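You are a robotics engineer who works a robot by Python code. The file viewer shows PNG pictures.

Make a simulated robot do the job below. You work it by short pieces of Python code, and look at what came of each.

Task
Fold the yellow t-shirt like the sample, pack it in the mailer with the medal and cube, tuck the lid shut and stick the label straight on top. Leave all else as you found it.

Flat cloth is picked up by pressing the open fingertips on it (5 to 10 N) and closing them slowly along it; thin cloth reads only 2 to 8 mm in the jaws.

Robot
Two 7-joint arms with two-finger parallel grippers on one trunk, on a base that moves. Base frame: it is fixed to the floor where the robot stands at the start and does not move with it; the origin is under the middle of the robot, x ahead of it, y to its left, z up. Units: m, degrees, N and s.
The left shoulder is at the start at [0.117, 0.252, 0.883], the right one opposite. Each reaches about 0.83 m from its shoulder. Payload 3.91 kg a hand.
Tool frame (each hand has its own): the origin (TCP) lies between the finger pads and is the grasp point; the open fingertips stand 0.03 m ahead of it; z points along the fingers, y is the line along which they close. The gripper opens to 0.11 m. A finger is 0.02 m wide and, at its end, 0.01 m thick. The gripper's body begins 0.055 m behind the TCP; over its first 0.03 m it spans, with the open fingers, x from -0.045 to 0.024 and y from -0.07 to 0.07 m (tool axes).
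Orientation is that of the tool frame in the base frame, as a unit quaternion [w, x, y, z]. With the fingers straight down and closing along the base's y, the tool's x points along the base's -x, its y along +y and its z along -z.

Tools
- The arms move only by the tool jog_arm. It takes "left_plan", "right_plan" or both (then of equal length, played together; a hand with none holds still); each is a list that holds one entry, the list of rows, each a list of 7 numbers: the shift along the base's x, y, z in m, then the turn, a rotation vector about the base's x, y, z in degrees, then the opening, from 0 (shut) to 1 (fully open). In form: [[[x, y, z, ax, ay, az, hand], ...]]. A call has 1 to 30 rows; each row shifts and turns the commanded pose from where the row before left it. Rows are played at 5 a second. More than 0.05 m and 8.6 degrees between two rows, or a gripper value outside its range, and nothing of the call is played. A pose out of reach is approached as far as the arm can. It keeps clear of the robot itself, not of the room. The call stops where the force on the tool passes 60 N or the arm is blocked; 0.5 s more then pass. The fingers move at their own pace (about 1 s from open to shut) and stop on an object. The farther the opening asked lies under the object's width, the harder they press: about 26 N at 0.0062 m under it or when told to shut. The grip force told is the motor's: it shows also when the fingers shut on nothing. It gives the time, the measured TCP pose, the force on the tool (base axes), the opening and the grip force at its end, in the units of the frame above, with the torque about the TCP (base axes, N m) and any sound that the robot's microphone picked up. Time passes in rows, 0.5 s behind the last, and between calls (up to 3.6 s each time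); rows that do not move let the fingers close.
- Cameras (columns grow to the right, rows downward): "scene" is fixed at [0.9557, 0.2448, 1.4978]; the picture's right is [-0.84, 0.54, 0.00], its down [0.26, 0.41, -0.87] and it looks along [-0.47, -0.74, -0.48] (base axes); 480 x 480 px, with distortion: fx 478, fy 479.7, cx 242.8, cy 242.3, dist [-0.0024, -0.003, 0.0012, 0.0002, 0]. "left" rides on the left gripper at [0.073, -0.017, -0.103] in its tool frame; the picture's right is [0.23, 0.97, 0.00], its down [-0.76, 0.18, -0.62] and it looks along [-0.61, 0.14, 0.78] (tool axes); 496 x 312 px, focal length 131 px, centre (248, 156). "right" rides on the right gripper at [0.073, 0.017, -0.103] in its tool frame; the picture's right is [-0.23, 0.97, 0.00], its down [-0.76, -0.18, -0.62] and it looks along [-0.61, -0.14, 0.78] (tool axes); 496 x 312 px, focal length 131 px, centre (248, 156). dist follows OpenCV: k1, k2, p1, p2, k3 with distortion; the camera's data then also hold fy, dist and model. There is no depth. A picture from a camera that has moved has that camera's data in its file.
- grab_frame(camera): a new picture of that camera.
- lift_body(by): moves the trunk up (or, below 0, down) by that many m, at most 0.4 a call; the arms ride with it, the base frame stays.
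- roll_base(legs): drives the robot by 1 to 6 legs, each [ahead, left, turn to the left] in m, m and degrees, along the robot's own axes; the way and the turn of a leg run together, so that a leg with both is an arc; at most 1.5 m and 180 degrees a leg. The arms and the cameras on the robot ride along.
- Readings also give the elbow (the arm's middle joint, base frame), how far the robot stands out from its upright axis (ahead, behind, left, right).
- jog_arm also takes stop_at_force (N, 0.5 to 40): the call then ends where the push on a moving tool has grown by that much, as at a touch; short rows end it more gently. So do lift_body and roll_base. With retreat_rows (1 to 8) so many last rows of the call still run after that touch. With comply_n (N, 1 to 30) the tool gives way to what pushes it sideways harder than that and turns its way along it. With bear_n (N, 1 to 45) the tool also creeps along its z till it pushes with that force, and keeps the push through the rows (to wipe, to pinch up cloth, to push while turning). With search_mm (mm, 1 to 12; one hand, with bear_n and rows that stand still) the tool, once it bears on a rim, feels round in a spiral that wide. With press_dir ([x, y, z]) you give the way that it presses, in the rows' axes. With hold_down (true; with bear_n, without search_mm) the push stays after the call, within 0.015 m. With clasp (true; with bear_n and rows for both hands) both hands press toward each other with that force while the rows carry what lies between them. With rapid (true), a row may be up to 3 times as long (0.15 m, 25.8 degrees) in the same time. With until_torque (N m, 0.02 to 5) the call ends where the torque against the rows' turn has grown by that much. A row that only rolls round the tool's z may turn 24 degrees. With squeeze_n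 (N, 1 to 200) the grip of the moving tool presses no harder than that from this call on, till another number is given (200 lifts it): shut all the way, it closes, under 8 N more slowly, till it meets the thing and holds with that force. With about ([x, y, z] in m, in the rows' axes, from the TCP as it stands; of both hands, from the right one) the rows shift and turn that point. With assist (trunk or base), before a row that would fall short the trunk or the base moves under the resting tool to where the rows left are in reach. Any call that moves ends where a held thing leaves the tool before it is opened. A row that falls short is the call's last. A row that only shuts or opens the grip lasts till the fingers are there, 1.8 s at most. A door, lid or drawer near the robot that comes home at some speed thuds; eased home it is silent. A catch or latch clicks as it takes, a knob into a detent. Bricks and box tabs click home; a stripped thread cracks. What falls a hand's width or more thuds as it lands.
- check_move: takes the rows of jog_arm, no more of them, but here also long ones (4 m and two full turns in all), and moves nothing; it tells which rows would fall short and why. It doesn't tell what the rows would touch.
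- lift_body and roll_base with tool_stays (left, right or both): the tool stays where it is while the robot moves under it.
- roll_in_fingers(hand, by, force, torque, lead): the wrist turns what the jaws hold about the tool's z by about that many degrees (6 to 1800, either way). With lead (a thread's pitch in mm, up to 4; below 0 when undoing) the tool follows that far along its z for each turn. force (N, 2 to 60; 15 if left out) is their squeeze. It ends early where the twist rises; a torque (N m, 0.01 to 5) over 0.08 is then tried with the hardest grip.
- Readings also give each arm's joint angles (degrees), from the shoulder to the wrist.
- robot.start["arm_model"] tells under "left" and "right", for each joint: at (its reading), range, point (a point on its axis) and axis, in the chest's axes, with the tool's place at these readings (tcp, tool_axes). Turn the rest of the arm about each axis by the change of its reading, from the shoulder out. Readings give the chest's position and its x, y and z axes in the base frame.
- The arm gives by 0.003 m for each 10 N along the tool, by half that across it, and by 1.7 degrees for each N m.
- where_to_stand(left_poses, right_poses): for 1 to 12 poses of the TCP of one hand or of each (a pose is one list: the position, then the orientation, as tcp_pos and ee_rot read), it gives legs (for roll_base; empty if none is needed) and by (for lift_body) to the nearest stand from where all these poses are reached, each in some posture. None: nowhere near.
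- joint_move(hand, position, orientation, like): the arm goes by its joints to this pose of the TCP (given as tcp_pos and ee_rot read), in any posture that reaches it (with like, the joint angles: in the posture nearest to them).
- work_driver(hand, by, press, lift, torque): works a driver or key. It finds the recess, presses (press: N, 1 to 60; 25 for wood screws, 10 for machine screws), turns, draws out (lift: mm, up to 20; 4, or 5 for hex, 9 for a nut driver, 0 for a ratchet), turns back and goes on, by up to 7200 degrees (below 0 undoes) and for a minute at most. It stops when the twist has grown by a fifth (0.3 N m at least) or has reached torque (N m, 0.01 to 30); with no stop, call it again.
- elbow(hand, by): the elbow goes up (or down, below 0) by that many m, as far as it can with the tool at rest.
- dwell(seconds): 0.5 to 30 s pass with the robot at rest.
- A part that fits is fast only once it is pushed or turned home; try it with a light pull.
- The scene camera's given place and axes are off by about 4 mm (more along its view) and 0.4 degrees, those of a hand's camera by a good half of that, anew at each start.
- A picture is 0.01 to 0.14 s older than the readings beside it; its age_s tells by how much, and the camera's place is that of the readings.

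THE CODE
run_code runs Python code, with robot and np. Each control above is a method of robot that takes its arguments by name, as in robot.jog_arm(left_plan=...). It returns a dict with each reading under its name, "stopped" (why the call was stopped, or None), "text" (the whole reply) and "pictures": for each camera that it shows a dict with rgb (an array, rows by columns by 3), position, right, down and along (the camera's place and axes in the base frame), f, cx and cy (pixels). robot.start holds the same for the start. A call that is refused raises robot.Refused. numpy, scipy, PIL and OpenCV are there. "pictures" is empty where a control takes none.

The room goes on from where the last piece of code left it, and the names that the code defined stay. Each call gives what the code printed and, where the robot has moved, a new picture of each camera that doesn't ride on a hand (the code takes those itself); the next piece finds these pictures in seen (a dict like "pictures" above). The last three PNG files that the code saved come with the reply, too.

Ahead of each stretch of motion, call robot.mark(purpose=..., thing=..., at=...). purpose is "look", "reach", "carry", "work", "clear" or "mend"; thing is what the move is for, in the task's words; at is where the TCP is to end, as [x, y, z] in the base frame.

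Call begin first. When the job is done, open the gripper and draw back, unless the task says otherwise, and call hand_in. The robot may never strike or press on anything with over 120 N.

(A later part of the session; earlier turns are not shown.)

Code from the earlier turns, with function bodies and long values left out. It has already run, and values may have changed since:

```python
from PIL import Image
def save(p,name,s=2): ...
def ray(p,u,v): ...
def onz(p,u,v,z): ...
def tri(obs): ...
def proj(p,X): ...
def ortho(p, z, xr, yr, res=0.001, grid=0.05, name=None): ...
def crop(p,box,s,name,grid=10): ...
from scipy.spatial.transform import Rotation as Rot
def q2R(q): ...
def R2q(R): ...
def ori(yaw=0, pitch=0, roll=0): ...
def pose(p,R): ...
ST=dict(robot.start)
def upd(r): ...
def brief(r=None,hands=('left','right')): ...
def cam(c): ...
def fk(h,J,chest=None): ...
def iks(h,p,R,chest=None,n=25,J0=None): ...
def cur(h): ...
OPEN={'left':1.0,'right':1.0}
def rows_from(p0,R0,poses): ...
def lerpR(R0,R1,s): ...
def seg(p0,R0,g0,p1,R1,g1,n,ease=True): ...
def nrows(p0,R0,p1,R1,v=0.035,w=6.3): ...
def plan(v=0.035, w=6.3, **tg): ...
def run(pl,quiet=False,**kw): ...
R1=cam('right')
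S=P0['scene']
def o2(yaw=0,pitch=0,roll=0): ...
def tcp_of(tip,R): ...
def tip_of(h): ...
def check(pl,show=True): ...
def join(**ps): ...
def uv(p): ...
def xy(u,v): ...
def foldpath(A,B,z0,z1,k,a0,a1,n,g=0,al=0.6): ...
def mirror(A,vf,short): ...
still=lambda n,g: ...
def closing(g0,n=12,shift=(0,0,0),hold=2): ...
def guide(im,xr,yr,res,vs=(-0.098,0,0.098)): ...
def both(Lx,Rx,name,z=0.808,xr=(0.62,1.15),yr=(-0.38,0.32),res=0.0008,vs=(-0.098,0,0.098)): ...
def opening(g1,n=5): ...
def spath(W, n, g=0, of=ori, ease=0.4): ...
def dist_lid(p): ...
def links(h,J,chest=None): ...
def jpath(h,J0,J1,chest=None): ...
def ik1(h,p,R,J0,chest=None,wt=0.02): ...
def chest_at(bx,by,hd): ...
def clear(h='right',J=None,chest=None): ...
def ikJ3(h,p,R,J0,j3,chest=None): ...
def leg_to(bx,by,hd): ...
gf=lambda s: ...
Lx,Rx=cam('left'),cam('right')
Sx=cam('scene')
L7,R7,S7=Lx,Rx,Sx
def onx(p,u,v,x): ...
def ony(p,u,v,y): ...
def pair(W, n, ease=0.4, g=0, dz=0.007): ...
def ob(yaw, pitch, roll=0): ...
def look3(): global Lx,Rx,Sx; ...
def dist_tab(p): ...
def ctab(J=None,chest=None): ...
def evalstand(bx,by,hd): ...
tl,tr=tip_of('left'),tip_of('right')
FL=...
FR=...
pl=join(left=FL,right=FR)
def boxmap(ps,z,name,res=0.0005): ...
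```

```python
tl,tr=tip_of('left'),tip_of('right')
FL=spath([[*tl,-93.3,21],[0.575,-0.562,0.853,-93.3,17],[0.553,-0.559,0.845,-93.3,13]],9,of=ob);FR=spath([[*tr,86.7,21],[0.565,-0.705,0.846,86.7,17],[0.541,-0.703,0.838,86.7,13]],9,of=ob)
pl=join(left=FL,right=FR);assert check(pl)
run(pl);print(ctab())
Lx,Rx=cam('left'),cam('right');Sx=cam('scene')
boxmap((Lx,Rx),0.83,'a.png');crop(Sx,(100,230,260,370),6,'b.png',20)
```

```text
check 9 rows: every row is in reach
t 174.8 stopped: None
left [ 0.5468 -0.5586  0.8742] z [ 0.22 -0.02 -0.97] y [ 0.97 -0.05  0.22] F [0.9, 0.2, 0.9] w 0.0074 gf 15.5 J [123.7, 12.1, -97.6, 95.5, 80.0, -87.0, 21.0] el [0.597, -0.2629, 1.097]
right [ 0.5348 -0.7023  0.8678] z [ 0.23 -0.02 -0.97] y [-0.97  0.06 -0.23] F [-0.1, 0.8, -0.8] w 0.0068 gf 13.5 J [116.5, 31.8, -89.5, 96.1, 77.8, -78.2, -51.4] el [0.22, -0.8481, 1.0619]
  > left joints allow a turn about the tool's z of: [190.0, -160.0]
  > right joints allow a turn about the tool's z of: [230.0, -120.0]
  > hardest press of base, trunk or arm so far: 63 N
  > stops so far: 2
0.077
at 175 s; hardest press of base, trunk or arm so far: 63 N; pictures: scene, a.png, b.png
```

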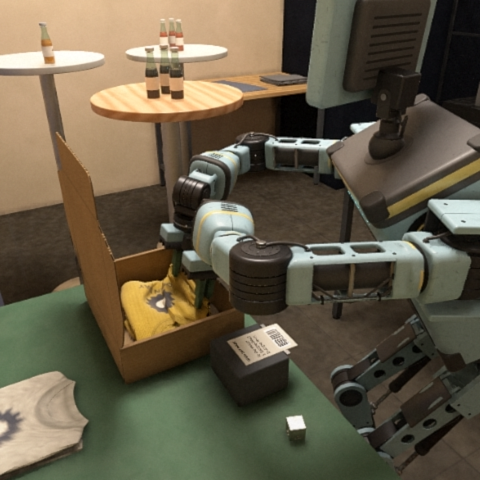

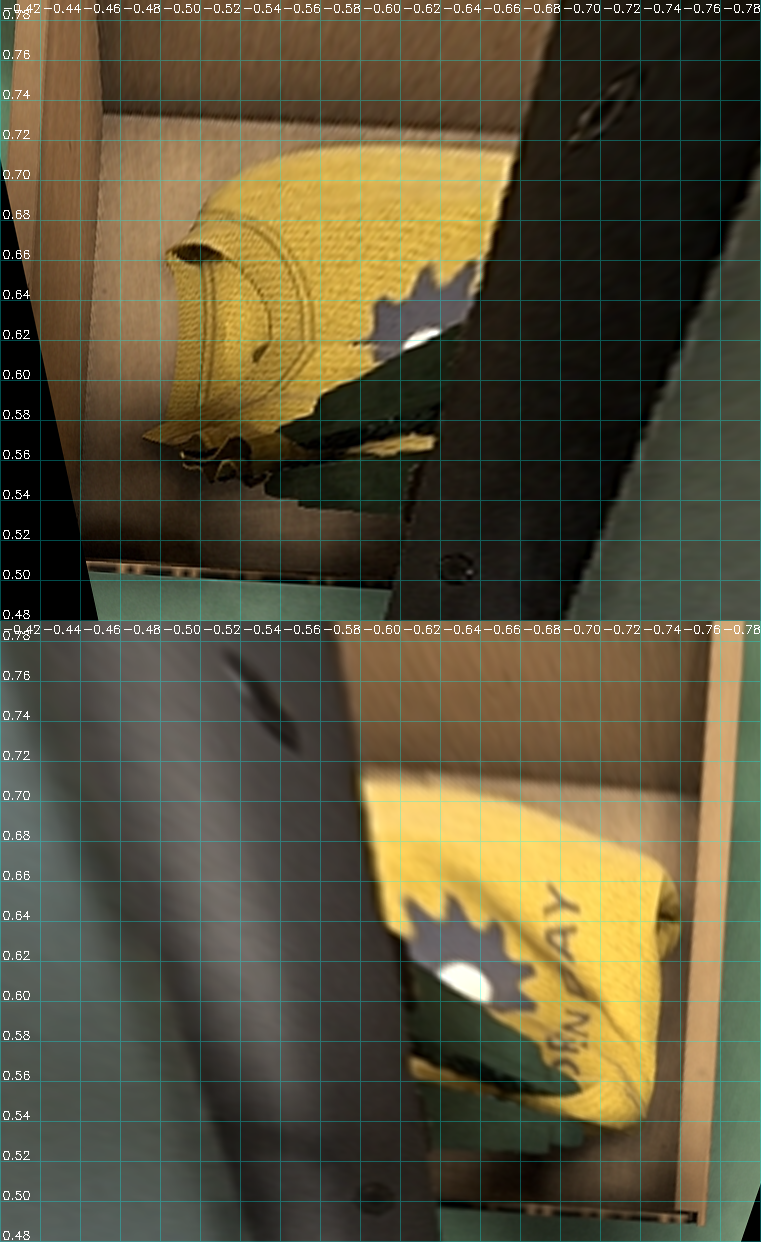

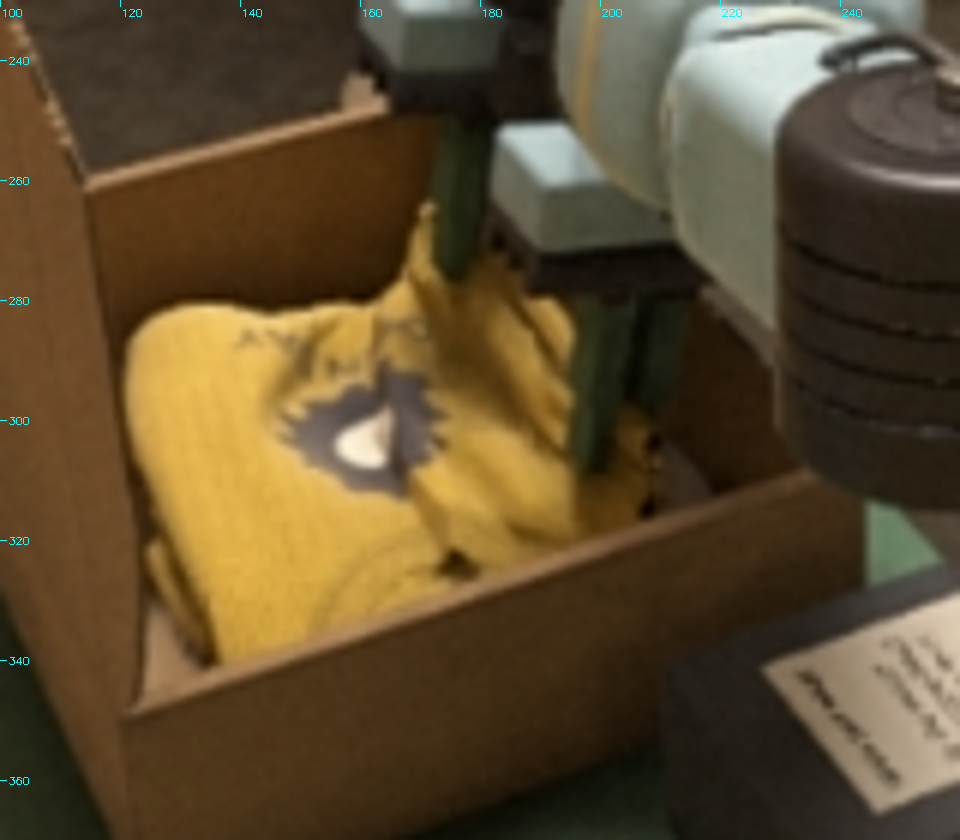

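```python
tl,tr=tip_of('left'),tip_of('right')
g3=0.019/0.11
gf=lambda s:min(1,s/0.6)*g3
FL=spath([[*tl,-93.3,13],[0.546,-0.559,0.840,-93.3,6],[0.540,-0.558,0.840,-93.3,2]],7,of=ob,g=gf,ease=0);FR=spath([[*tr,86.7,13],[0.536,-0.703,0.833,86.7,6],[0.531,-0.702,0.833,86.7,2]],7,of=ob,g=gf,ease=0)
FL+=spath([[0.540,-0.558,0.840,-93.3,2],[0.541,-0.558,0.885,-93.3,3],[0.575,-0.535,0.955,-93.3,5]],7,of=ob,g=g3);FR+=spath([[0.531,-0.702,0.833,86.7,2],[0.532,-0.702,0.878,86.7,3],[0.575,-0.69,0.95,86.7,5]],7,of=ob,g=g3)
pl=join(left=FL,right=FR);assert check(pl)
robot.mark(purpose='clear',thing='yellow t-shirt',at=[0.572,-0.535,0.985])
run(pl);print(ctab())
Lx,Rx=cam('left'),cam('right');Sx=cam('scene')
boxmap((Lx,Rx),0.83,'a.png');crop(Sx,(100,230,260,370),6,'b.png',20);crop(Lx,(120,40,380,200),4,'c.png',20)
```

```text
check 14 rows: every row is in reach
t 178.5 stopped: None
left [ 0.5725 -0.5344  0.985 ] z [ 0.09 -0.01 -1.  ] y [ 0.99 -0.06  0.09] F [0.6, 1.2, 0.7] w 0.0183 gf 0.0 J [130.5, 17.8, -87.5, 91.7, 94.5, -95.9, 10.7] el [0.604, -0.2301, 1.1421]
right [ 0.572  -0.6899  0.98  ] z [ 0.08 -0.01 -1.  ] y [-0.99  0.06 -0.08] F [-0.1, 0.1, -0.6] w 0.0177 gf 0.1 J [126.4, 19.7, -84.0, 76.7, 90.9, -94.9, -59.5] el [0.274, -0.8031, 1.1201]
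  > left joints allow a turn about the tool's z of: [180.0, -160.0]
  > right joints allow a turn about the tool's z of: [230.0, -110.0]
  > hardest press of base, trunk or arm so far: 63 N
  > stops so far: 2
0.09
at 179 s; hardest press of base, trunk or arm so far: 63 N; pictures: scene, a.png, b.png, c.png
```

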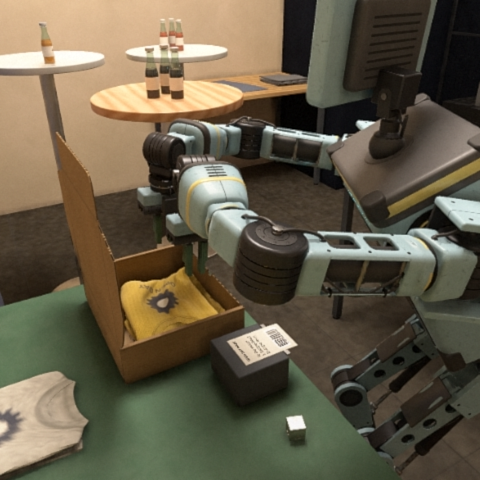

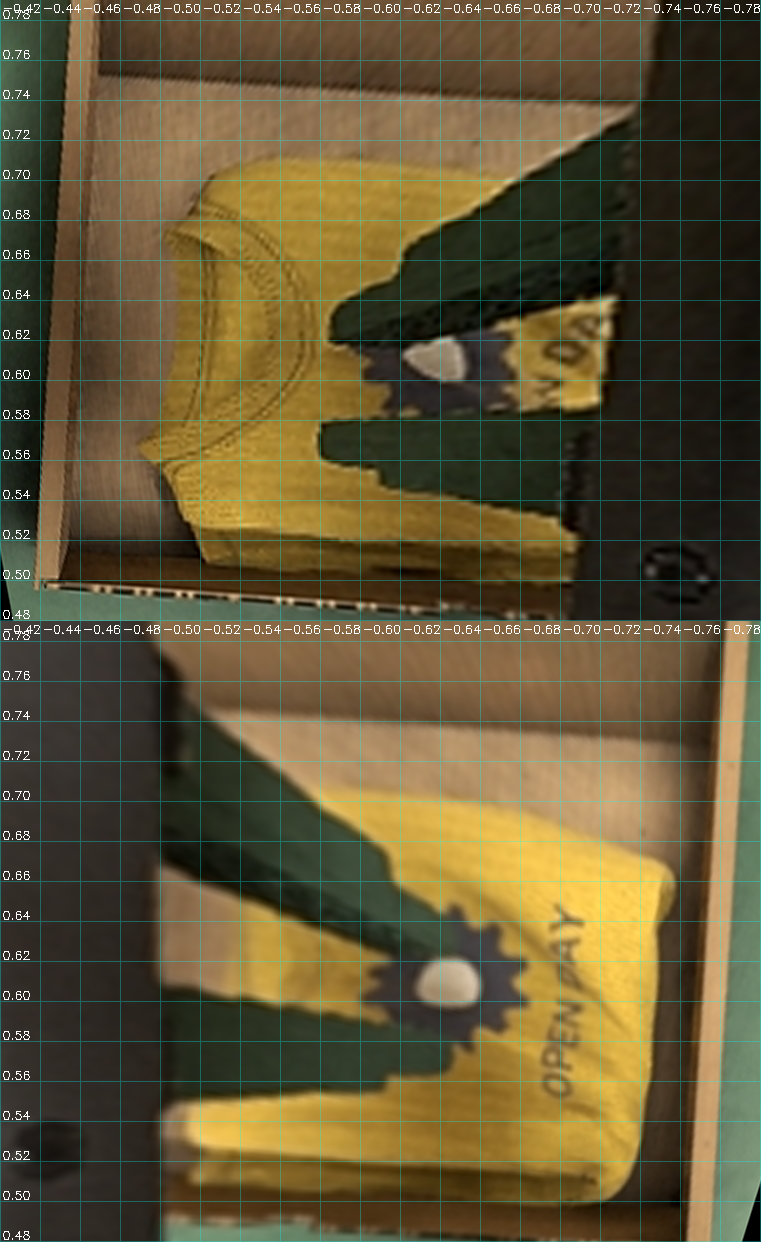

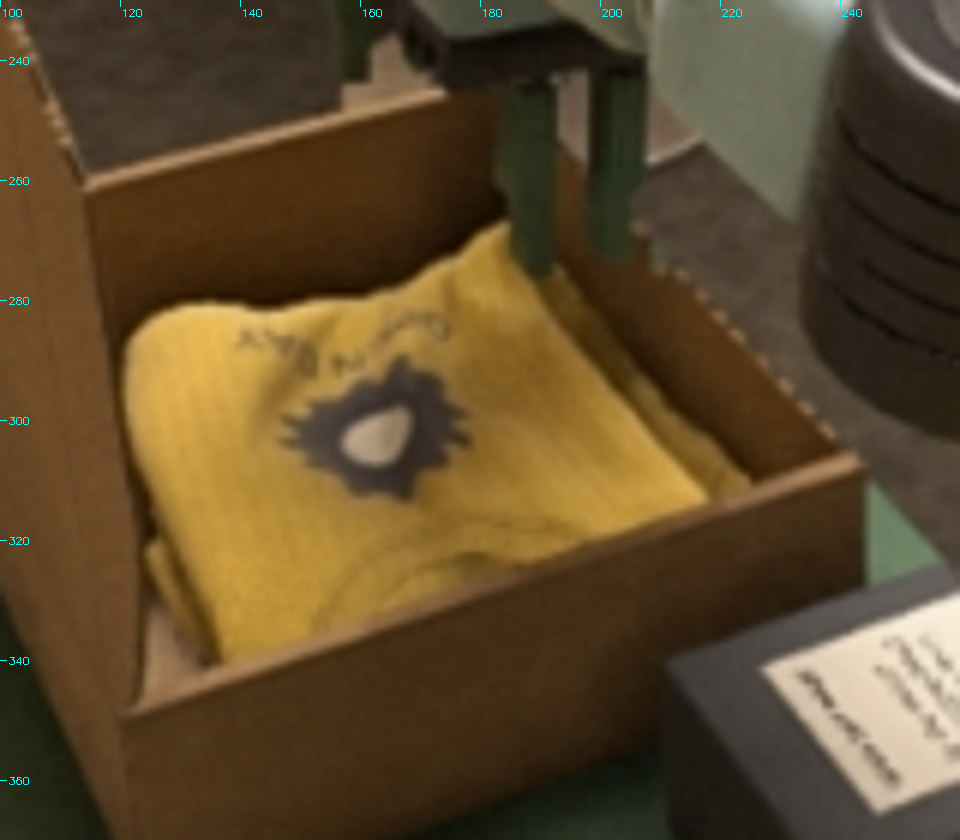

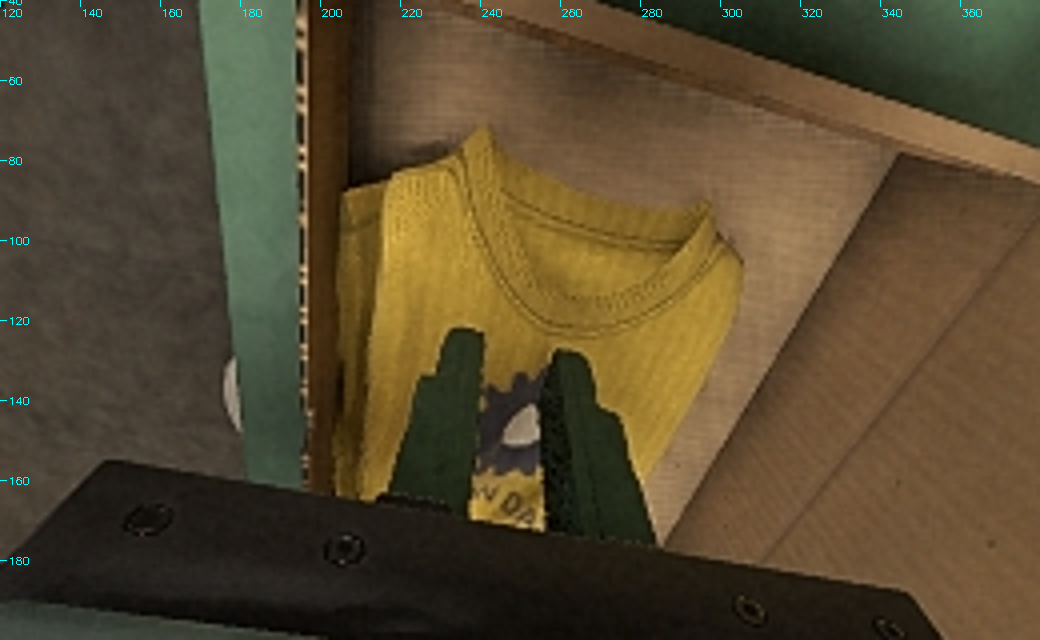

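```python
gs=0.095/0.11;RL=ob(-93.3,0);RR=ob(86.7,0)
pl=plan(v=0.025,left=[(tcp_of((0.602,-0.552,0.89),RL),RL,gs),(tcp_of((0.603,-0.556,0.826),RL),RL,gs)],right=[(tcp_of((0.588,-0.698,0.883),RR),RR,gs),(tcp_of((0.589,-0.70,0.819),RR),RR,gs)]);assert check(pl)
robot.mark(purpose='work',thing='yellow t-shirt',at=[0.625,-0.555,0.848])
run(pl,quiet=True);f0={h:np.array(ST[h+'_wrist_force']) for h in OPEN};print(f0)
run({'left':still(7,gs),'right':still(7,gs)},bear_n=3,press_dir=[0,0,-1],quiet=True)
for h in OPEN: print(h,tip_of(h),np.array(ST[h+'_wrist_force'])-f0[h])
rows=[[0.024/8,0.002/8,0,0,0,0,gs] for _ in range(8)]
run({'left':rows,'right':[[0.027/8,0.002/8,0,0,0,0,gs] for _ in range(8)]},bear_n=3,press_dir=[0,0,-1])
Lx,Rx=cam('left'),cam('right');Sx=cam('scene')
boxmap((Lx,Rx),0.822,'a.png');crop(Sx,(100,230,260,390),6,'b.png',20)
```

```text
check 6 rows: every row is in reach
{'left': array([0.9, 1. , 0.9]), 'right': array([0. , 0.5, 0.1])}
left [ 0.6029 -0.5561  0.8216] [ 0.  -0.2  0.6]
right [ 0.5889 -0.7002  0.8133] [-0.1 -0.2  1.7]
t 184.6 stopped: None
left [ 0.6255 -0.5545  0.8488] z [-0.  0. -1.] y [ 1.   -0.05 -0.  ] F [0.1, 0.8, 2.2] w 0.0949 gf 0.1 J [117.2, 14.8, -93.0, 75.7, 87.7, -85.5, -1.9] el [0.6021, -0.2482, 1.0639]
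right [ 0.6155 -0.6988  0.8415] z [-0. -0. -1.] y [-1.    0.06 -0.  ] F [-1.9, 0.1, 2.3] w 0.0945 gf 0.1 J [114.7, 9.0, -89.0, 54.9, 85.0, -86.7, -70.7] el [0.3129, -0.7541, 1.0519]
  > left joints allow a turn about the tool's z of: [170.0, -170.0]
  > right joints allow a turn about the tool's z of: [240.0, -100.0]
  > hardest press of base, trunk or arm so far: 63 N
  > stops so far: 2
at 185 s; hardest press of base, trunk or arm so far: 63 N; pictures: scene, a.png, b.png
```

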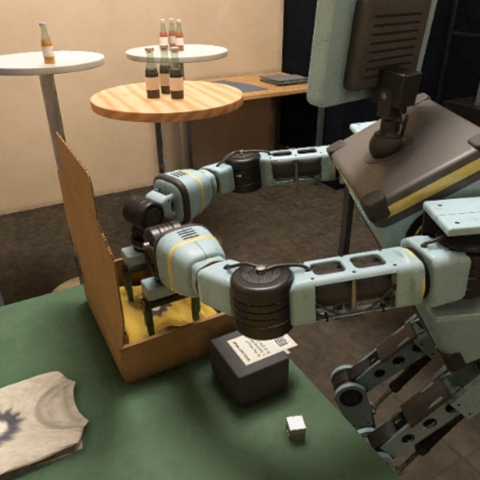

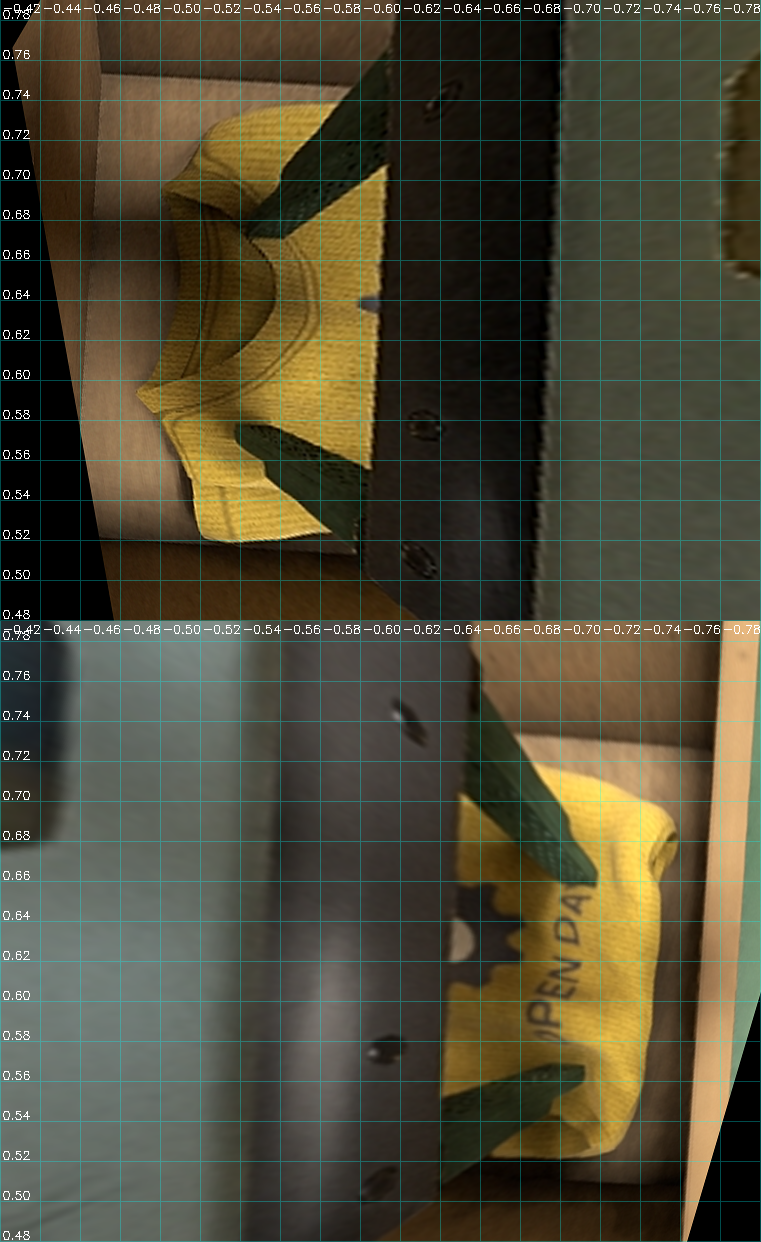

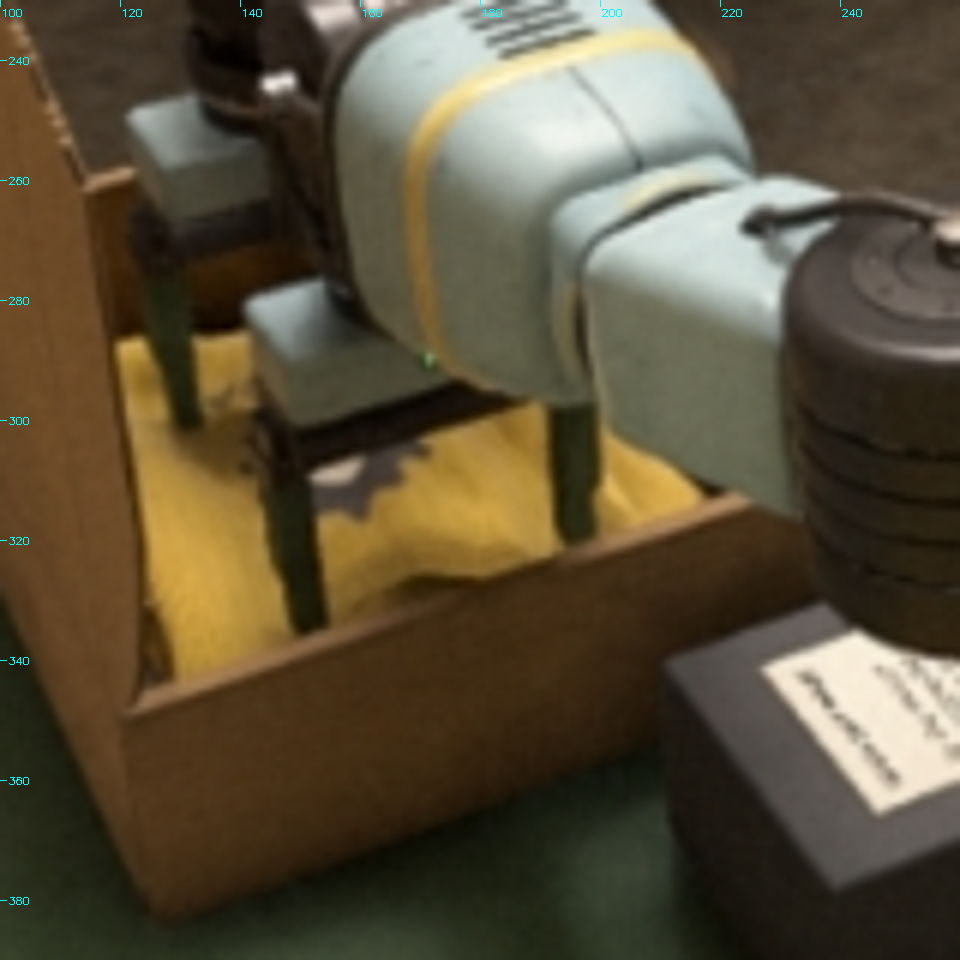

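```python
top=[(286.3,416.2),(302,415.3),(306,428.3),(289.5,429.8)]
for z in(0.825,0.83):
    c=np.array([onz(S,*p,z) for p in top]);print(z,c.mean(0),np.linalg.norm(np.diff(c[[0,1,2,3,0]],axis=0),axis=1),np.degrees(np.arctan2(*(c[1]-c[0]+c[2]-c[3])[1::-1])))
gm=0.078/0.11;gc=0.05/0.11
tl,tr=tip_of('left'),tip_of('right')
FL=seg(*cur('left'),gs,cur('left')[0]+[0,0,0.085],cur('left')[1],gs,4);FR=seg(*cur('right'),gs,cur('right')[0]+[0,0,0.085],cur('right')[1],gs,4)
FL+=spath([[*(tl+[0,0,0.085]),-93.3,0],[0.62,-0.42,0.945,-70,0],[0.69,-0.25,0.95,-35,3]],12,g=lambda s:gs+(gm-gs)*s)
FR+=spath([[*(tr+[0,0,0.085]),86.7,0],[0.54,-0.63,0.94,65,0],[0.45,-0.56,0.94,30,0]],12,g=lambda s:gs+(gc-gs)*s)
pl=join(left=FL,right=FR);assert check(pl)
for p,R,g in FR[3::4]:
    J,e=ikJ3('right',p,R,np.array(ST['right_joint angles']),-85);print(ctab(J),end=' ')
```

```text
0.825 [ 0.5672 -0.1881  0.825 ] [0.0279 0.0279 0.0286 0.029 ] 152.3421210353927
0.83 [ 0.5701 -0.1849  0.83  ] [0.0276 0.0277 0.0284 0.0287] 152.34212103539278
check 16 rows: every row is in reach
0.138 0.109 0.09 0.086
at 185 s; hardest press of base, trunk or arm so far: 63 N; pictures: scene
```

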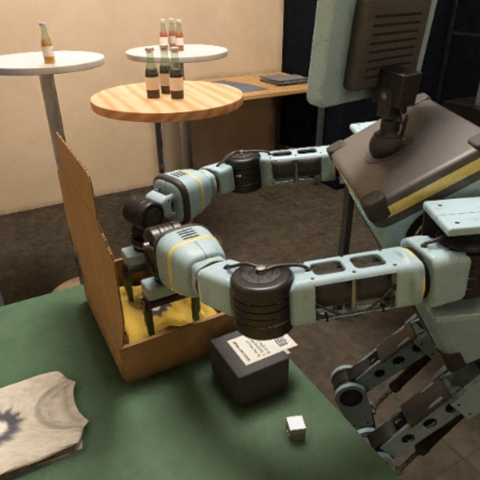

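```python
FR=FR[:4]+spath([[*(tr+[0,0,0.085]),86.7,0],[0.54,-0.63,0.94,70,0],[0.45,-0.56,0.94,47,0]],12,g=lambda s:gs+(gc-gs)*s)
pl=join(left=FL,right=FR);assert check(pl)
robot.mark(purpose='clear',thing='yellow t-shirt',at=[0.69,-0.25,0.98])
run(pl);print(ctab(),clear('left')[0])
Sx=cam('scene');crop(Sx,(100,230,260,390),6,'c.png',20)
robot.mark(purpose='reach',thing='medal and cube',at=[0.856,0.258,0.836])
r=upd(robot.roll_base(legs=[leg_to(0.17,-0.02,-15)]));brief(r);print(ST['robot x, y, heading'])
Lx,Rx=cam('left'),cam('right');save(Lx,'a.png',2);save(Rx,'b.png',2)
```

```text
check 16 rows: every row is in reach
t 188.3 stopped: None
left [ 0.6896 -0.2497  0.9796] z [ 0.05  0.   -1.  ] y [0.57 0.82 0.03] F [0.8, 0.4, 0.2] w 0.0778 gf 0.1 J [130.9, 65.1, -87.7, 110.0, 95.1, -98.6, 40.2] el [0.576, 0.0362, 1.1161]
right [ 0.4507 -0.5601  0.9689] z [ 0.  0. -1.] y [-0.73  0.68 -0.  ] F [0.0, 0.0, -0.6] w 0.0499 gf 0.1 J [125.2, 20.7, -82.0, 109.5, 97.0, -97.5, 12.3] el [0.2701, -0.807, 1.1141]
  > left joints allow a turn about the tool's z of: [210.0, -130.0]
  > right joints allow a turn about the tool's z of: [160.0, -180.0]
  > hardest press of base, trunk or arm so far: 63 N
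  > stops so far: 2
0.087 0.119
t 191.9 stopped: None
left [0.7203 0.203  0.9794] z [ 0.05  0.02 -1.  ] y [0.34 0.94 0.03] F [0.4, 0.6, 0.4] w 0.0778 gf 0.1 J [130.9, 65.0, -87.7, 110.1, 95.1, -98.7, 40.2] el [0.536, 0.4483, 1.116]
right [ 0.5727 -0.1594  0.9687] z [ 0.  0. -1.] y [-0.89  0.46  0.  ] F [0.0, 0.0, -0.7] w 0.0499 gf 0.1 J [125.2, 20.7, -82.0, 109.3, 97.1, -97.5, 12.1] el [0.4639, -0.4461, 1.1141]
  > hardest press of base, trunk or arm so far: 63 N
  > stops so far: 2
[0.172, -0.016, -14.7]
at 192 s; hardest press of base, trunk or arm so far: 63 N; pictures: scene, c.png, a.png, b.png
```

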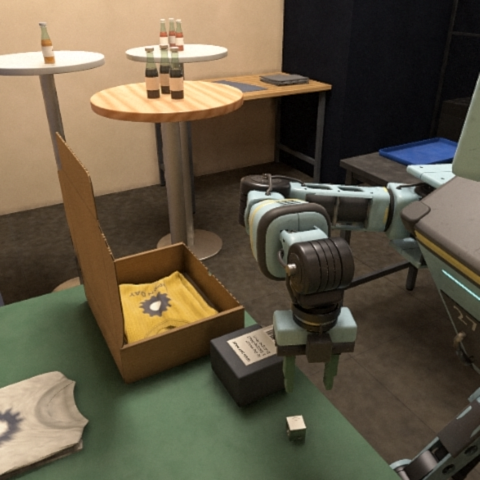

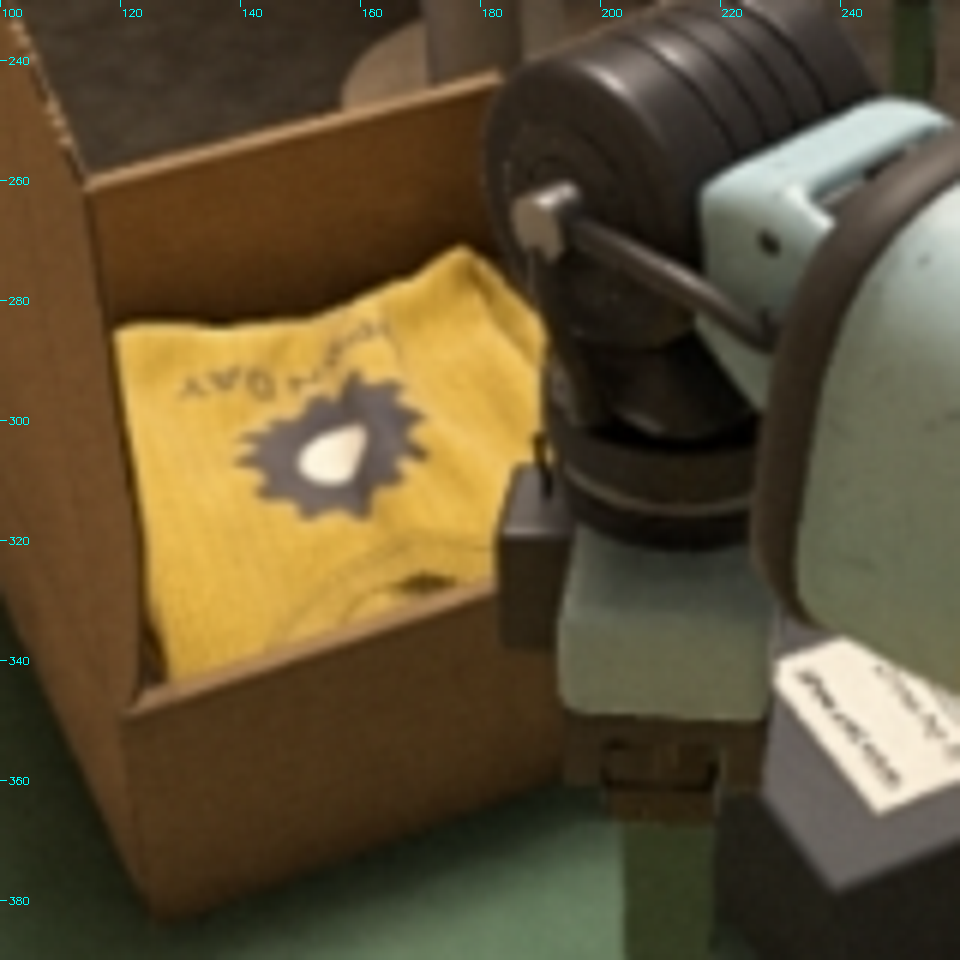

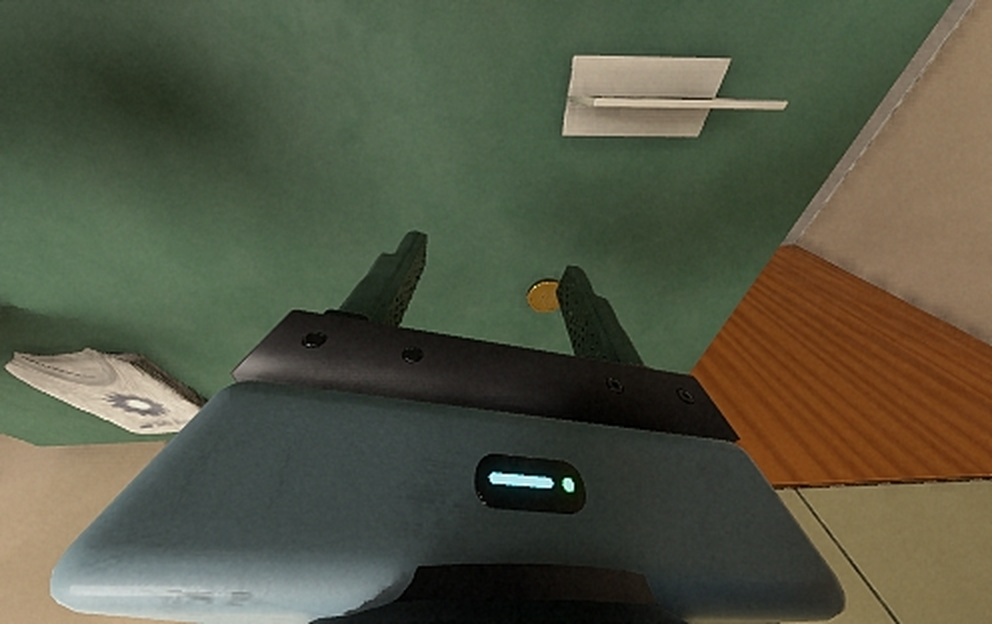

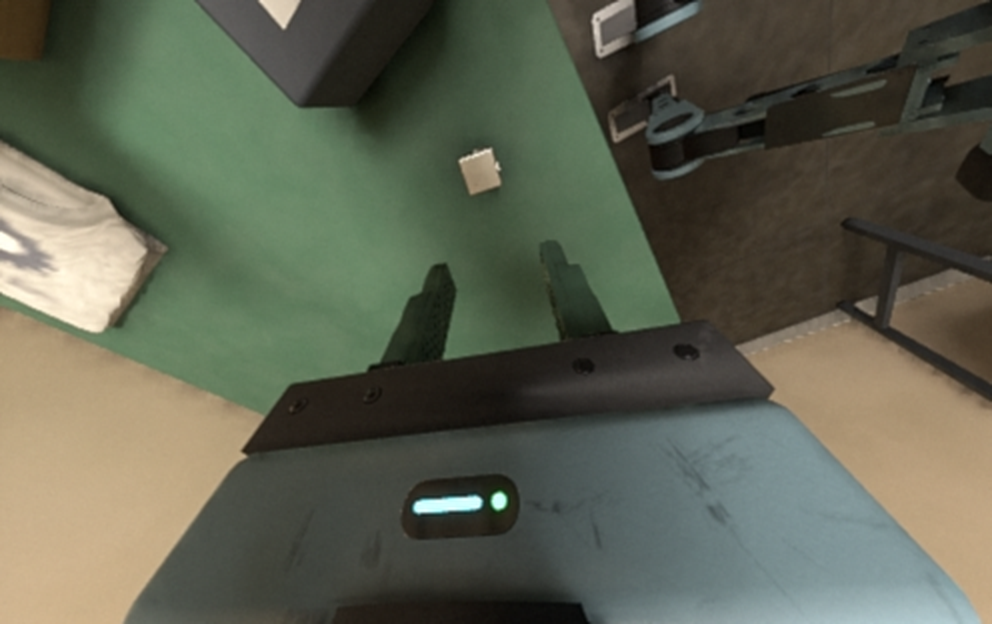

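```python
c=np.array([onz(Rx,a/2,b/2,0.828) for a,b in((458,158),(491,148),(501,185),(470,196))]);print(c.mean(0),np.linalg.norm(np.diff(c[[0,1,2,3,0]],axis=0),axis=1))
cu=c.mean(0);RL=ori(-15,3);RR=ori(62.3,0)
pl=plan(left=[(tcp_of((0.856,0.258,0.85),RL),RL,gm)],right=[(tcp_of((cu[0],cu[1],0.86),RR),RR,gc)]);assert check(pl)
run(pl)
Lx,Rx=cam('left'),cam('right')
ortho(Lx,0.811,(0.79,0.92),(0.19,0.33),0.0002,grid=0.01,name='a.png');ortho(Rx,0.828,(0.51,0.63),(-0.25,-0.12),0.0002,grid=0.01,name='b.png');
```

```text
[ 0.5633 -0.191   0.828 ] [0.0276 0.0282 0.0284 0.03  ]
check 6 rows: every row is in reach
t 193.5 stopped: None
left [0.8539 0.2579 0.8791] z [ 0.05  0.   -1.  ] y [0.26 0.97 0.01] F [0.7, 0.4, -0.1] w 0.0778 gf 0.0 J [120.5, 55.6, -93.0, 75.4, 88.9, -84.6, 19.6] el [0.5739, 0.406, 1.0852]
right [ 0.5632 -0.1917  0.8896] z [ 0.  0. -1.] y [-0.88  0.47 -0.  ] F [-0.1, 0.0, -0.5] w 0.0499 gf 0.2 J [117.3, 27.1, -87.7, 114.7, 87.7, -91.9, 10.8] el [0.4442, -0.477, 1.0699]
  > left joints allow a turn about the tool's z of: [190.0, -150.0]
  > right joints allow a turn about the tool's z of: [160.0, -180.0]
  > hardest press of base, trunk or arm so far: 63 N
  > stops so far: 2
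at 193 s; hardest press of base, trunk or arm so far: 63 N; pictures: scene, a.png, b.png
```

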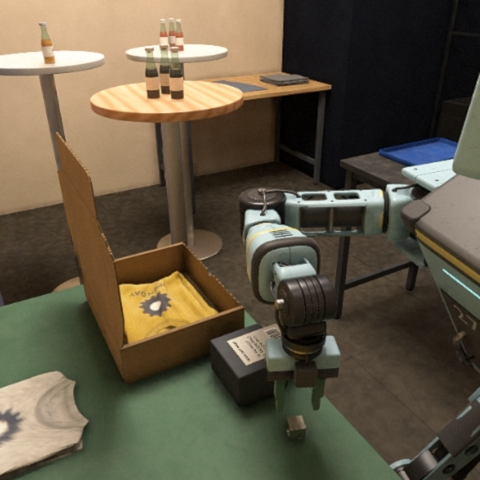

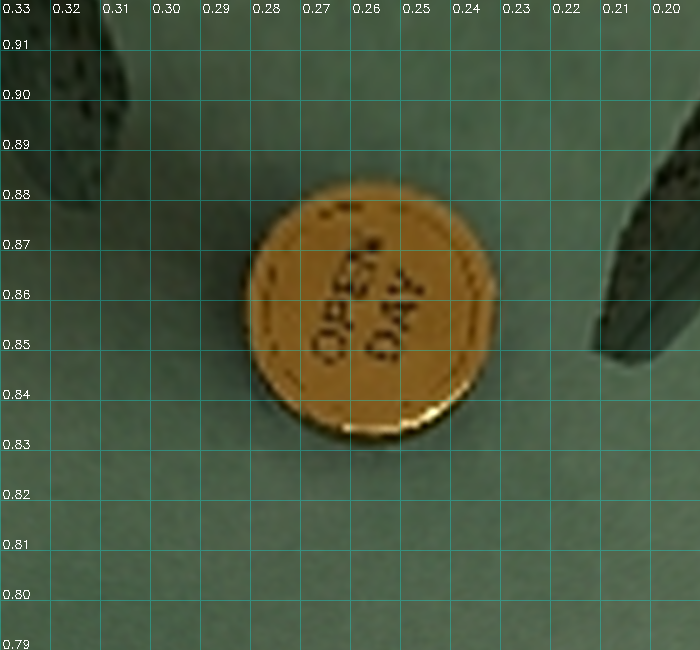

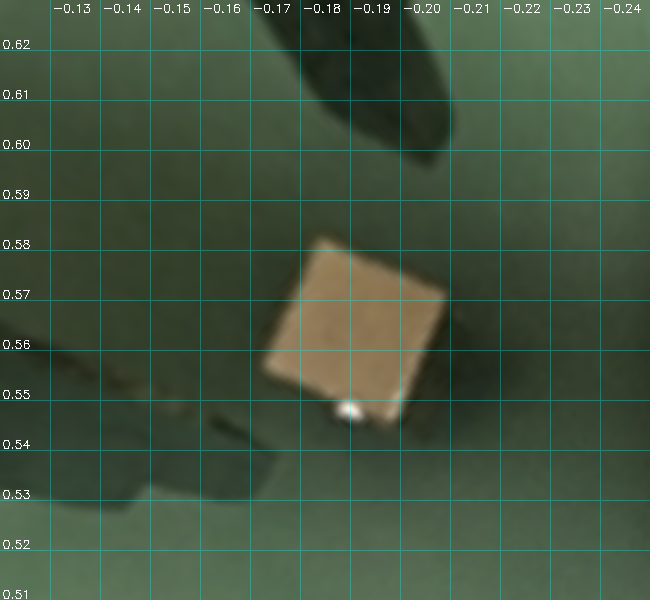

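```python
RL=ori(-15,0);RR=ori(65,0);gm=0.066/0.11
pl=plan(v=0.015,left=[(tcp_of((0.858,0.256,0.812),RL),RL,gm)],right=[(tcp_of((0.564,-0.191,0.806),RR),RR,gc)]);assert check(pl)
run(pl,quiet=True)
r=run({'left':[[0,0,-0.002,0,0,0,gm] for _ in range(7)]},stop_at_force=3);print(tip_of('left'))
```

```text
check 4 rows: every row is in reach
t 196.7 stopped: stopped in row 6 (left hand): the force on the tool changed by as much as was asked; the commanded pose now lies on the row's line, as far along as the tool got
left [0.8586 0.256  0.835 ] z [-0. -0. -1.] y [ 0.26  0.97 -0.  ] F [-0.2, 0.1, 0.1] w 0.0651 gf 0.1 J [115.5, 52.4, -92.7, 69.3, 89.5, -82.5, 16.7] el [0.5842, 0.391, 1.065]
  > left joints allow a turn about the tool's z of: [180.0, -150.0]
  > hardest press of base, trunk or arm so far: 63 N
  > stops so far: 2
  > stopped in row 6 (left hand): the force on the tool changed by as much as was asked; the commanded pose now lies on the row's line, as far along as the tool got
[0.8586 0.2559 0.805 ]
at 197 s; hardest press of base, trunk or arm so far: 63 N; pictures: scene
```

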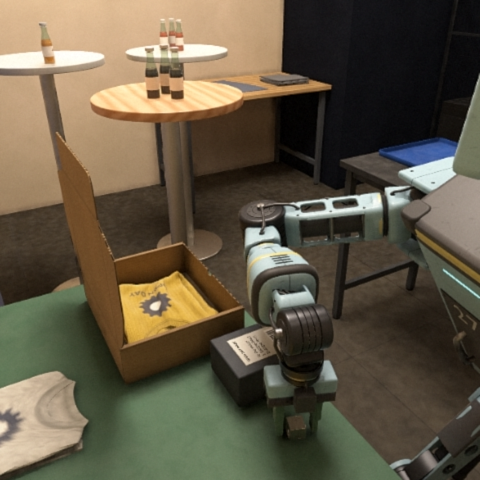

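```python
OPEN['left']=gm
gl1,gr1=0.044/0.11,0.021/0.11
run({'left':[[0,0,0,0,0,0,g] for g in (0.056/0.11,0.05/0.11,gl1,gl1)],'right':[[0,0,0,0,0,0,g] for g in (0.036/0.11,0.028/0.11,gr1,gr1)]})
robot.mark(purpose='carry',thing='medal and cube',at=[0.66,-0.58,0.87])
pl=plan(v=0.02,left=[(cur('left')[0]+[0,0,0.04],None,gl1)],right=[(cur('right')[0]+[0,0,0.04],None,gr1)])
run(pl)
Lx,Rx=cam('left'),cam('right');crop(Lx,(170,80,330,180),6,'a.png');crop(Rx,(170,80,330,180),6,'b.png')
```

```text
t 197.8 stopped: None
left [0.8586 0.256  0.835 ] z [-0. -0. -1.] y [ 0.26  0.97 -0.  ] F [0.2, 0.1, -0.2] w 0.0487 gf 19.5 J [115.5, 52.4, -92.6, 69.3, 89.6, -82.5, 16.6] el [0.5842, 0.391, 1.065]
right [ 0.5638 -0.1905  0.8363] z [-0.  0. -1.] y [-0.91  0.42  0.  ] F [-0.2, 0.1, -0.7] w 0.027 gf 24.9 J [112.1, 26.8, -91.3, 113.4, 81.0, -88.2, 7.3] el [0.442, -0.4741, 1.0399]
  > left joints allow a turn about the tool's z of: [180.0, -150.0]
  > right joints allow a turn about the tool's z of: [170.0, -180.0]
  > hardest press of base, trunk or arm so far: 63 N
  > stops so far: 2
t 198.8 stopped: None
left [0.8585 0.2561 0.8753] z [-0. -0. -1.] y [ 0.26  0.97 -0.  ] F [0.1, 0.1, -1.5] w 0.0487 gf 20.1 J [118.8, 53.0, -90.8, 70.4, 89.8, -87.4, 17.1] el [0.5821, 0.3941, 1.0789]
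right [ 0.5634 -0.1901  0.8768] z [-0.  0. -1.] y [-0.91  0.42  0.  ] F [-0.2, -0.2, -1.1] w 0.027 gf 24.6 J [115.4, 26.9, -87.8, 114.4, 85.7, -91.7, 7.8] el [0.4439, -0.4752, 1.06]
  > left joints allow a turn about the tool's z of: [180.0, -150.0]
  > right joints allow a turn about the tool's z of: [170.0, -180.0]
  > hardest press of base, trunk or arm so far: 63 N
  > stops so far: 2
at 199 s; hardest press of base, trunk or arm so far: 63 N; pictures: scene, a.png, b.png
```

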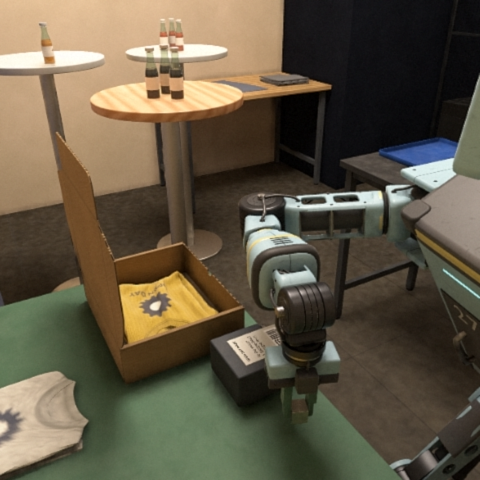

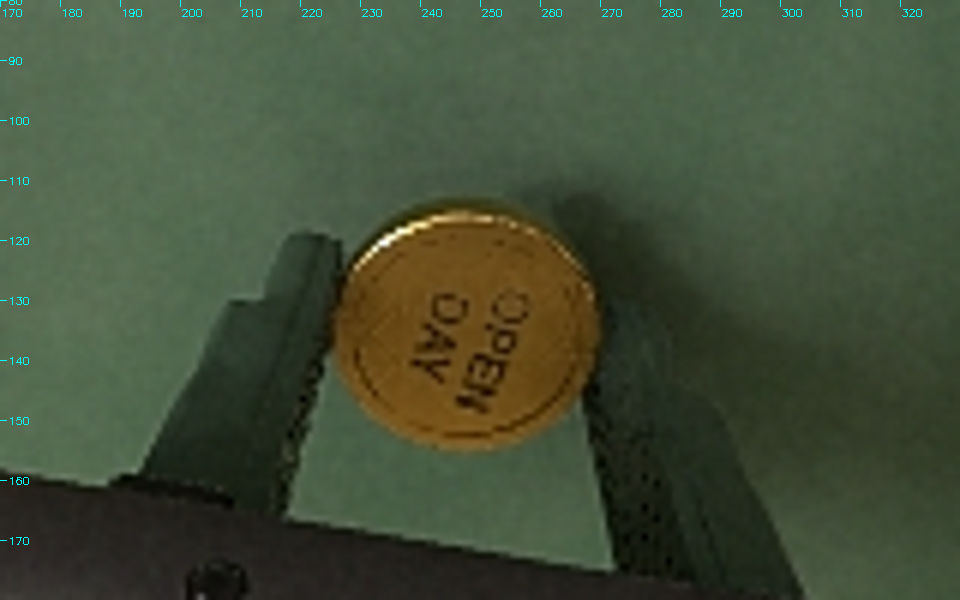

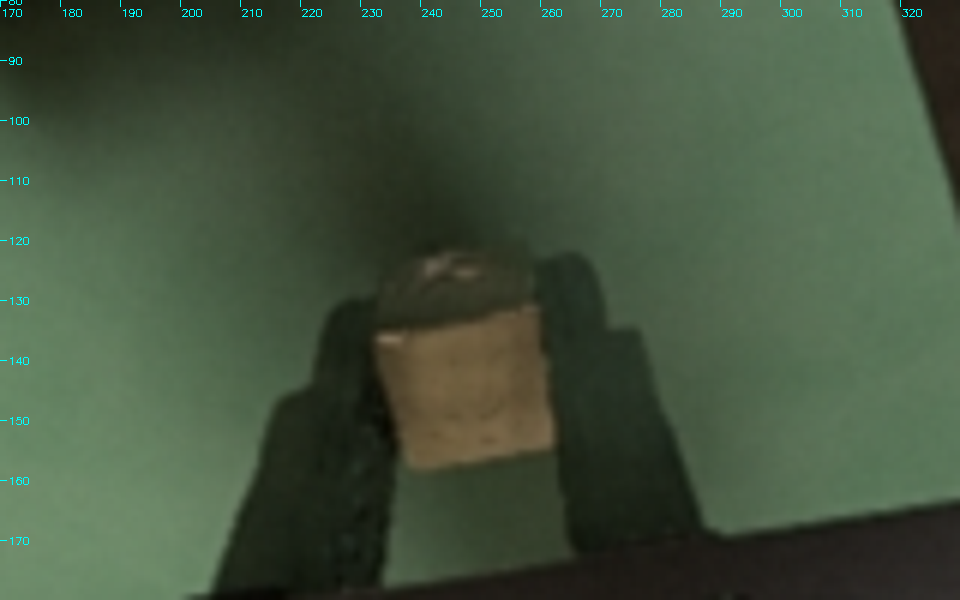

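```python
# mailer frame: H = middle of the hinge, A = along the hinge to the left, B = toward the robot
H=np.array([0.7655,-0.623,0.886]);yawB=np.radians(-3.3)
A_=np.array([-np.sin(yawB),np.cos(yawB),0]);B_=-np.array([np.cos(yawB),np.sin(yawB),0]);Z_=np.array([0,0,1.])
def onlid(p,u,v,dz=0):
    o,d=ray(p,u,v);X=o+d*((H-o)@B_)/(d@B_);return np.array([(X-H)@A_,X[2]-H[2]-dz]).round(4)
print('left wing (L7): outer top',onlid(L7,443.5,48),'crease top',onlid(L7,412,123.5),'flap root',onlid(L7,409.5,127),'hinge',onlid(L7,295,79),'edge',[onlid(L7,*p) for p in((299,75),(310,64),(325,54),(340,47),(356,44))],'flap tip',onlid(L7,490,175))
print('right wing (R7): crease top',onlid(R7,22,61.5),'flap root',onlid(R7,25,67.5),'hinge',onlid(R7,192,43),'edge',[onlid(R7,*p) for p in((189,38),(178,22),(165,12),(148,0))])
print('R1: outer top',onlid(R1,54.7,204.5),'crease top',onlid(R1,78.5,213),'flap',onlid(R1,80,238),onlid(R1,86,242),'edge',[onlid(R1,*p) for p in((76,127),(69,136),(62,149),(55.5,165))])
def chest_top(bx,by,hd):
    Rz=Rot.from_euler('z',hd,degrees=True).as_matrix();return Rz@np.array([0.02,0,1.25])+[bx,by,0],Rz@Rot.from_euler('y',18,degrees=True).as_matrix()
def wingpose(h,phi,th=90,w=0.052,hh=0.205,lean=20):
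    s=1 if h=='left' else -1
    Lg=np.cos(np.radians(th))*B_+np.sin(np.radians(th))*Z_      # along the lid, away from the hinge
    N=np.sin(np.radians(th))*B_-np.cos(np.radians(th))*Z_       # the lid's inner normal
    Wd=np.cos(np.radians(phi))*s*A_+np.sin(np.radians(phi))*N   # along the wing, away from its crease
    tip=H+s*0.155*A_+hh*Lg+w*Wd
    z=-np.cos(np.radians(lean))*Lg-np.sin(np.radians(lean))*Wd;x=np.cos(np.radians(lean))*Wd-np.sin(np.radians(lean))*Lg
    R=Rot.from_matrix(np.c_[x,np.cross(z,x),z]);return tcp_of(tip,R),R
PRr=[(tcp_of((0.62,-0.66,0.835),ori(30,0)),ori(30,0)),wingpose('right',0),wingpose('right',55),wingpose('right',110),wingpose('right',92,55)]
PLl=[(tcp_of((0.64,-0.53,0.835),ori(-40,0)),ori(-40,0)),wingpose('left',0),wingpose('left',110),wingpose('left',92,55)]
for s in [(0.10,-0.31,-30),(0.15,-0.42,-20),(0.18,-0.42,-12),(0.12,-0.48,-12),(0.20,-0.40,-25),(0.22,-0.36,-20)]:
    ch=chest_top(*s);o=[];ol=[]
    for p,R in PRr:
        c=[]
        for j3 in(-80,-100):
            J,e=ikJ3('right',p,R,np.array([105,30,-80,80,80,-90,-20]),j3,ch);c.append(ctab(J,ch))
        o.append((c,int(J[3]),int(J[5]),float(e)))
    for p,R in PLl:
        J,e=ikJ3('left',p,R,np.array([105,10,-80,100,80,-90,-20]),-85,ch);ol.append((int(J[1]),int(J[3]),int(J[5]),float(e)))
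    print(s,o,'\n     L',ol)
```

```text
left wing (L7): outer top [0.2317 0.2308] crease top [0.1534 0.2652] flap root [0.1487 0.2662] hinge [ 0.1504 -0.0003] edge [array([0.1618, 0.0087]), array([0.1893, 0.0303]), array([0.2116, 0.061 ]), array([0.2251, 0.0893]), array([0.2308, 0.1189])] flap tip [0.1375 0.3429]
right wing (R7): crease top [-0.1567  0.2575] flap root [-0.152   0.2595] hinge [-0.1584 -0.0127] edge [array([-0.1676, -0.0083]), array([-0.1937,  0.0086]), array([-0.2065,  0.0345]), array([-0.2188,  0.0629])]
R1: outer top [-0.2395  0.2204] crease top [-0.159   0.2545] flap [-0.1537  0.3219] [-0.1347  0.3343] edge [array([-0.1696, -0.0033]), array([-0.1943,  0.0209]), array([-0.2186,  0.0577]), array([-0.2405,  0.1036])]
(0.1, -0.31, -30) [([0.278, 0.278], 10, -72, 0.65), ([0.159, 0.159], 10, -82, 15.38), ([0.163, 0.163], 10, -75, 5.53), ([0.246, 0.246], 10, -72, 1.4), ([0.081, 0.078], 97, -35, 0.0)] 
     L [(9, 54, -78, 0.0), (37, 64, -80, 0.0), (18, 70, -99, 0.0), (22, 114, -114, 0.63)]
(0.15, -0.42, -20) [([0.078, 0.068], 72, -72, 0.0), ([0.144, 0.144], 10, -92, 4.16), ([0.039, 0.079], 62, -70, 0.0), ([0.056, 0.101], 74, -76, 0.0), ([-0.05, -0.024], 126, -58, 0.0)] 
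     L [(17, 79, -82, 0.0), (41, 79, -80, 0.0), (24, 90, -100, 0.0), (28, 131, -114, 2.06)]
(0.18, -0.42, -12) [([0.042, 0.036], 90, -72, 0.0), ([0.091, 0.104], 34, -92, 0.0), ([0.022, 0.067], 84, -70, 0.0), ([0.032, 0.085], 94, -79, 0.0), ([-0.05, -0.023], 139, -62, 0.0)] 
     L [(6, 75, -85, 0.0), (31, 77, -80, 0.0), (13, 87, -99, 0.0), (19, 128, -114, 2.28)]
(0.12, -0.48, -12) [([0.052, 0.046], 72, -72, 0.0), ([0.117, 0.117], 10, -93, 2.11), ([0.024, 0.065], 70, -69, 0.0), ([0.036, 0.086], 77, -78, 0.0), ([-0.05, -0.034], 130, -69, 0.0)] 
     L [(14, 72, -81, 0.0), (31, 60, -84, 0.0), (21, 83, -96, 0.0), (31, 130, -108, 0.0)]
(0.2, -0.4, -25) [([0.077, 0.061], 80, -73, 0.0), ([0.158, 0.158], 10, -95, 2.71), ([0.037, 0.081], 69, -69, 0.0), ([0.052, 0.103], 82, -75, 0.0), ([-0.042, -0.02], 130, -55, 0.0)] 
     L [(21, 91, -85, 0.0), (51, 97, -78, 0.0), (28, 102, -104, 0.0), (30, 136, -114, 6.18)]
(0.22, -0.36, -20) [([0.067, 0.056], 91, -72, 0.0), ([0.177, 0.177], 10, -99, 0.75), ([0.038, 0.078], 78, -70, 0.0), ([0.051, 0.098], 92, -77, 0.0), ([-0.012, 0.001], 135, -49, 0.0)] 
     L [(7, 80, -86, 0.0), (38, 92, -77, 0.0), (14, 93, -103, 0.0), (12, 125, -114, 5.99)]
at 199 s; hardest press of base, trunk or arm so far: 63 N; pictures: none, as the robot has not moved
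```

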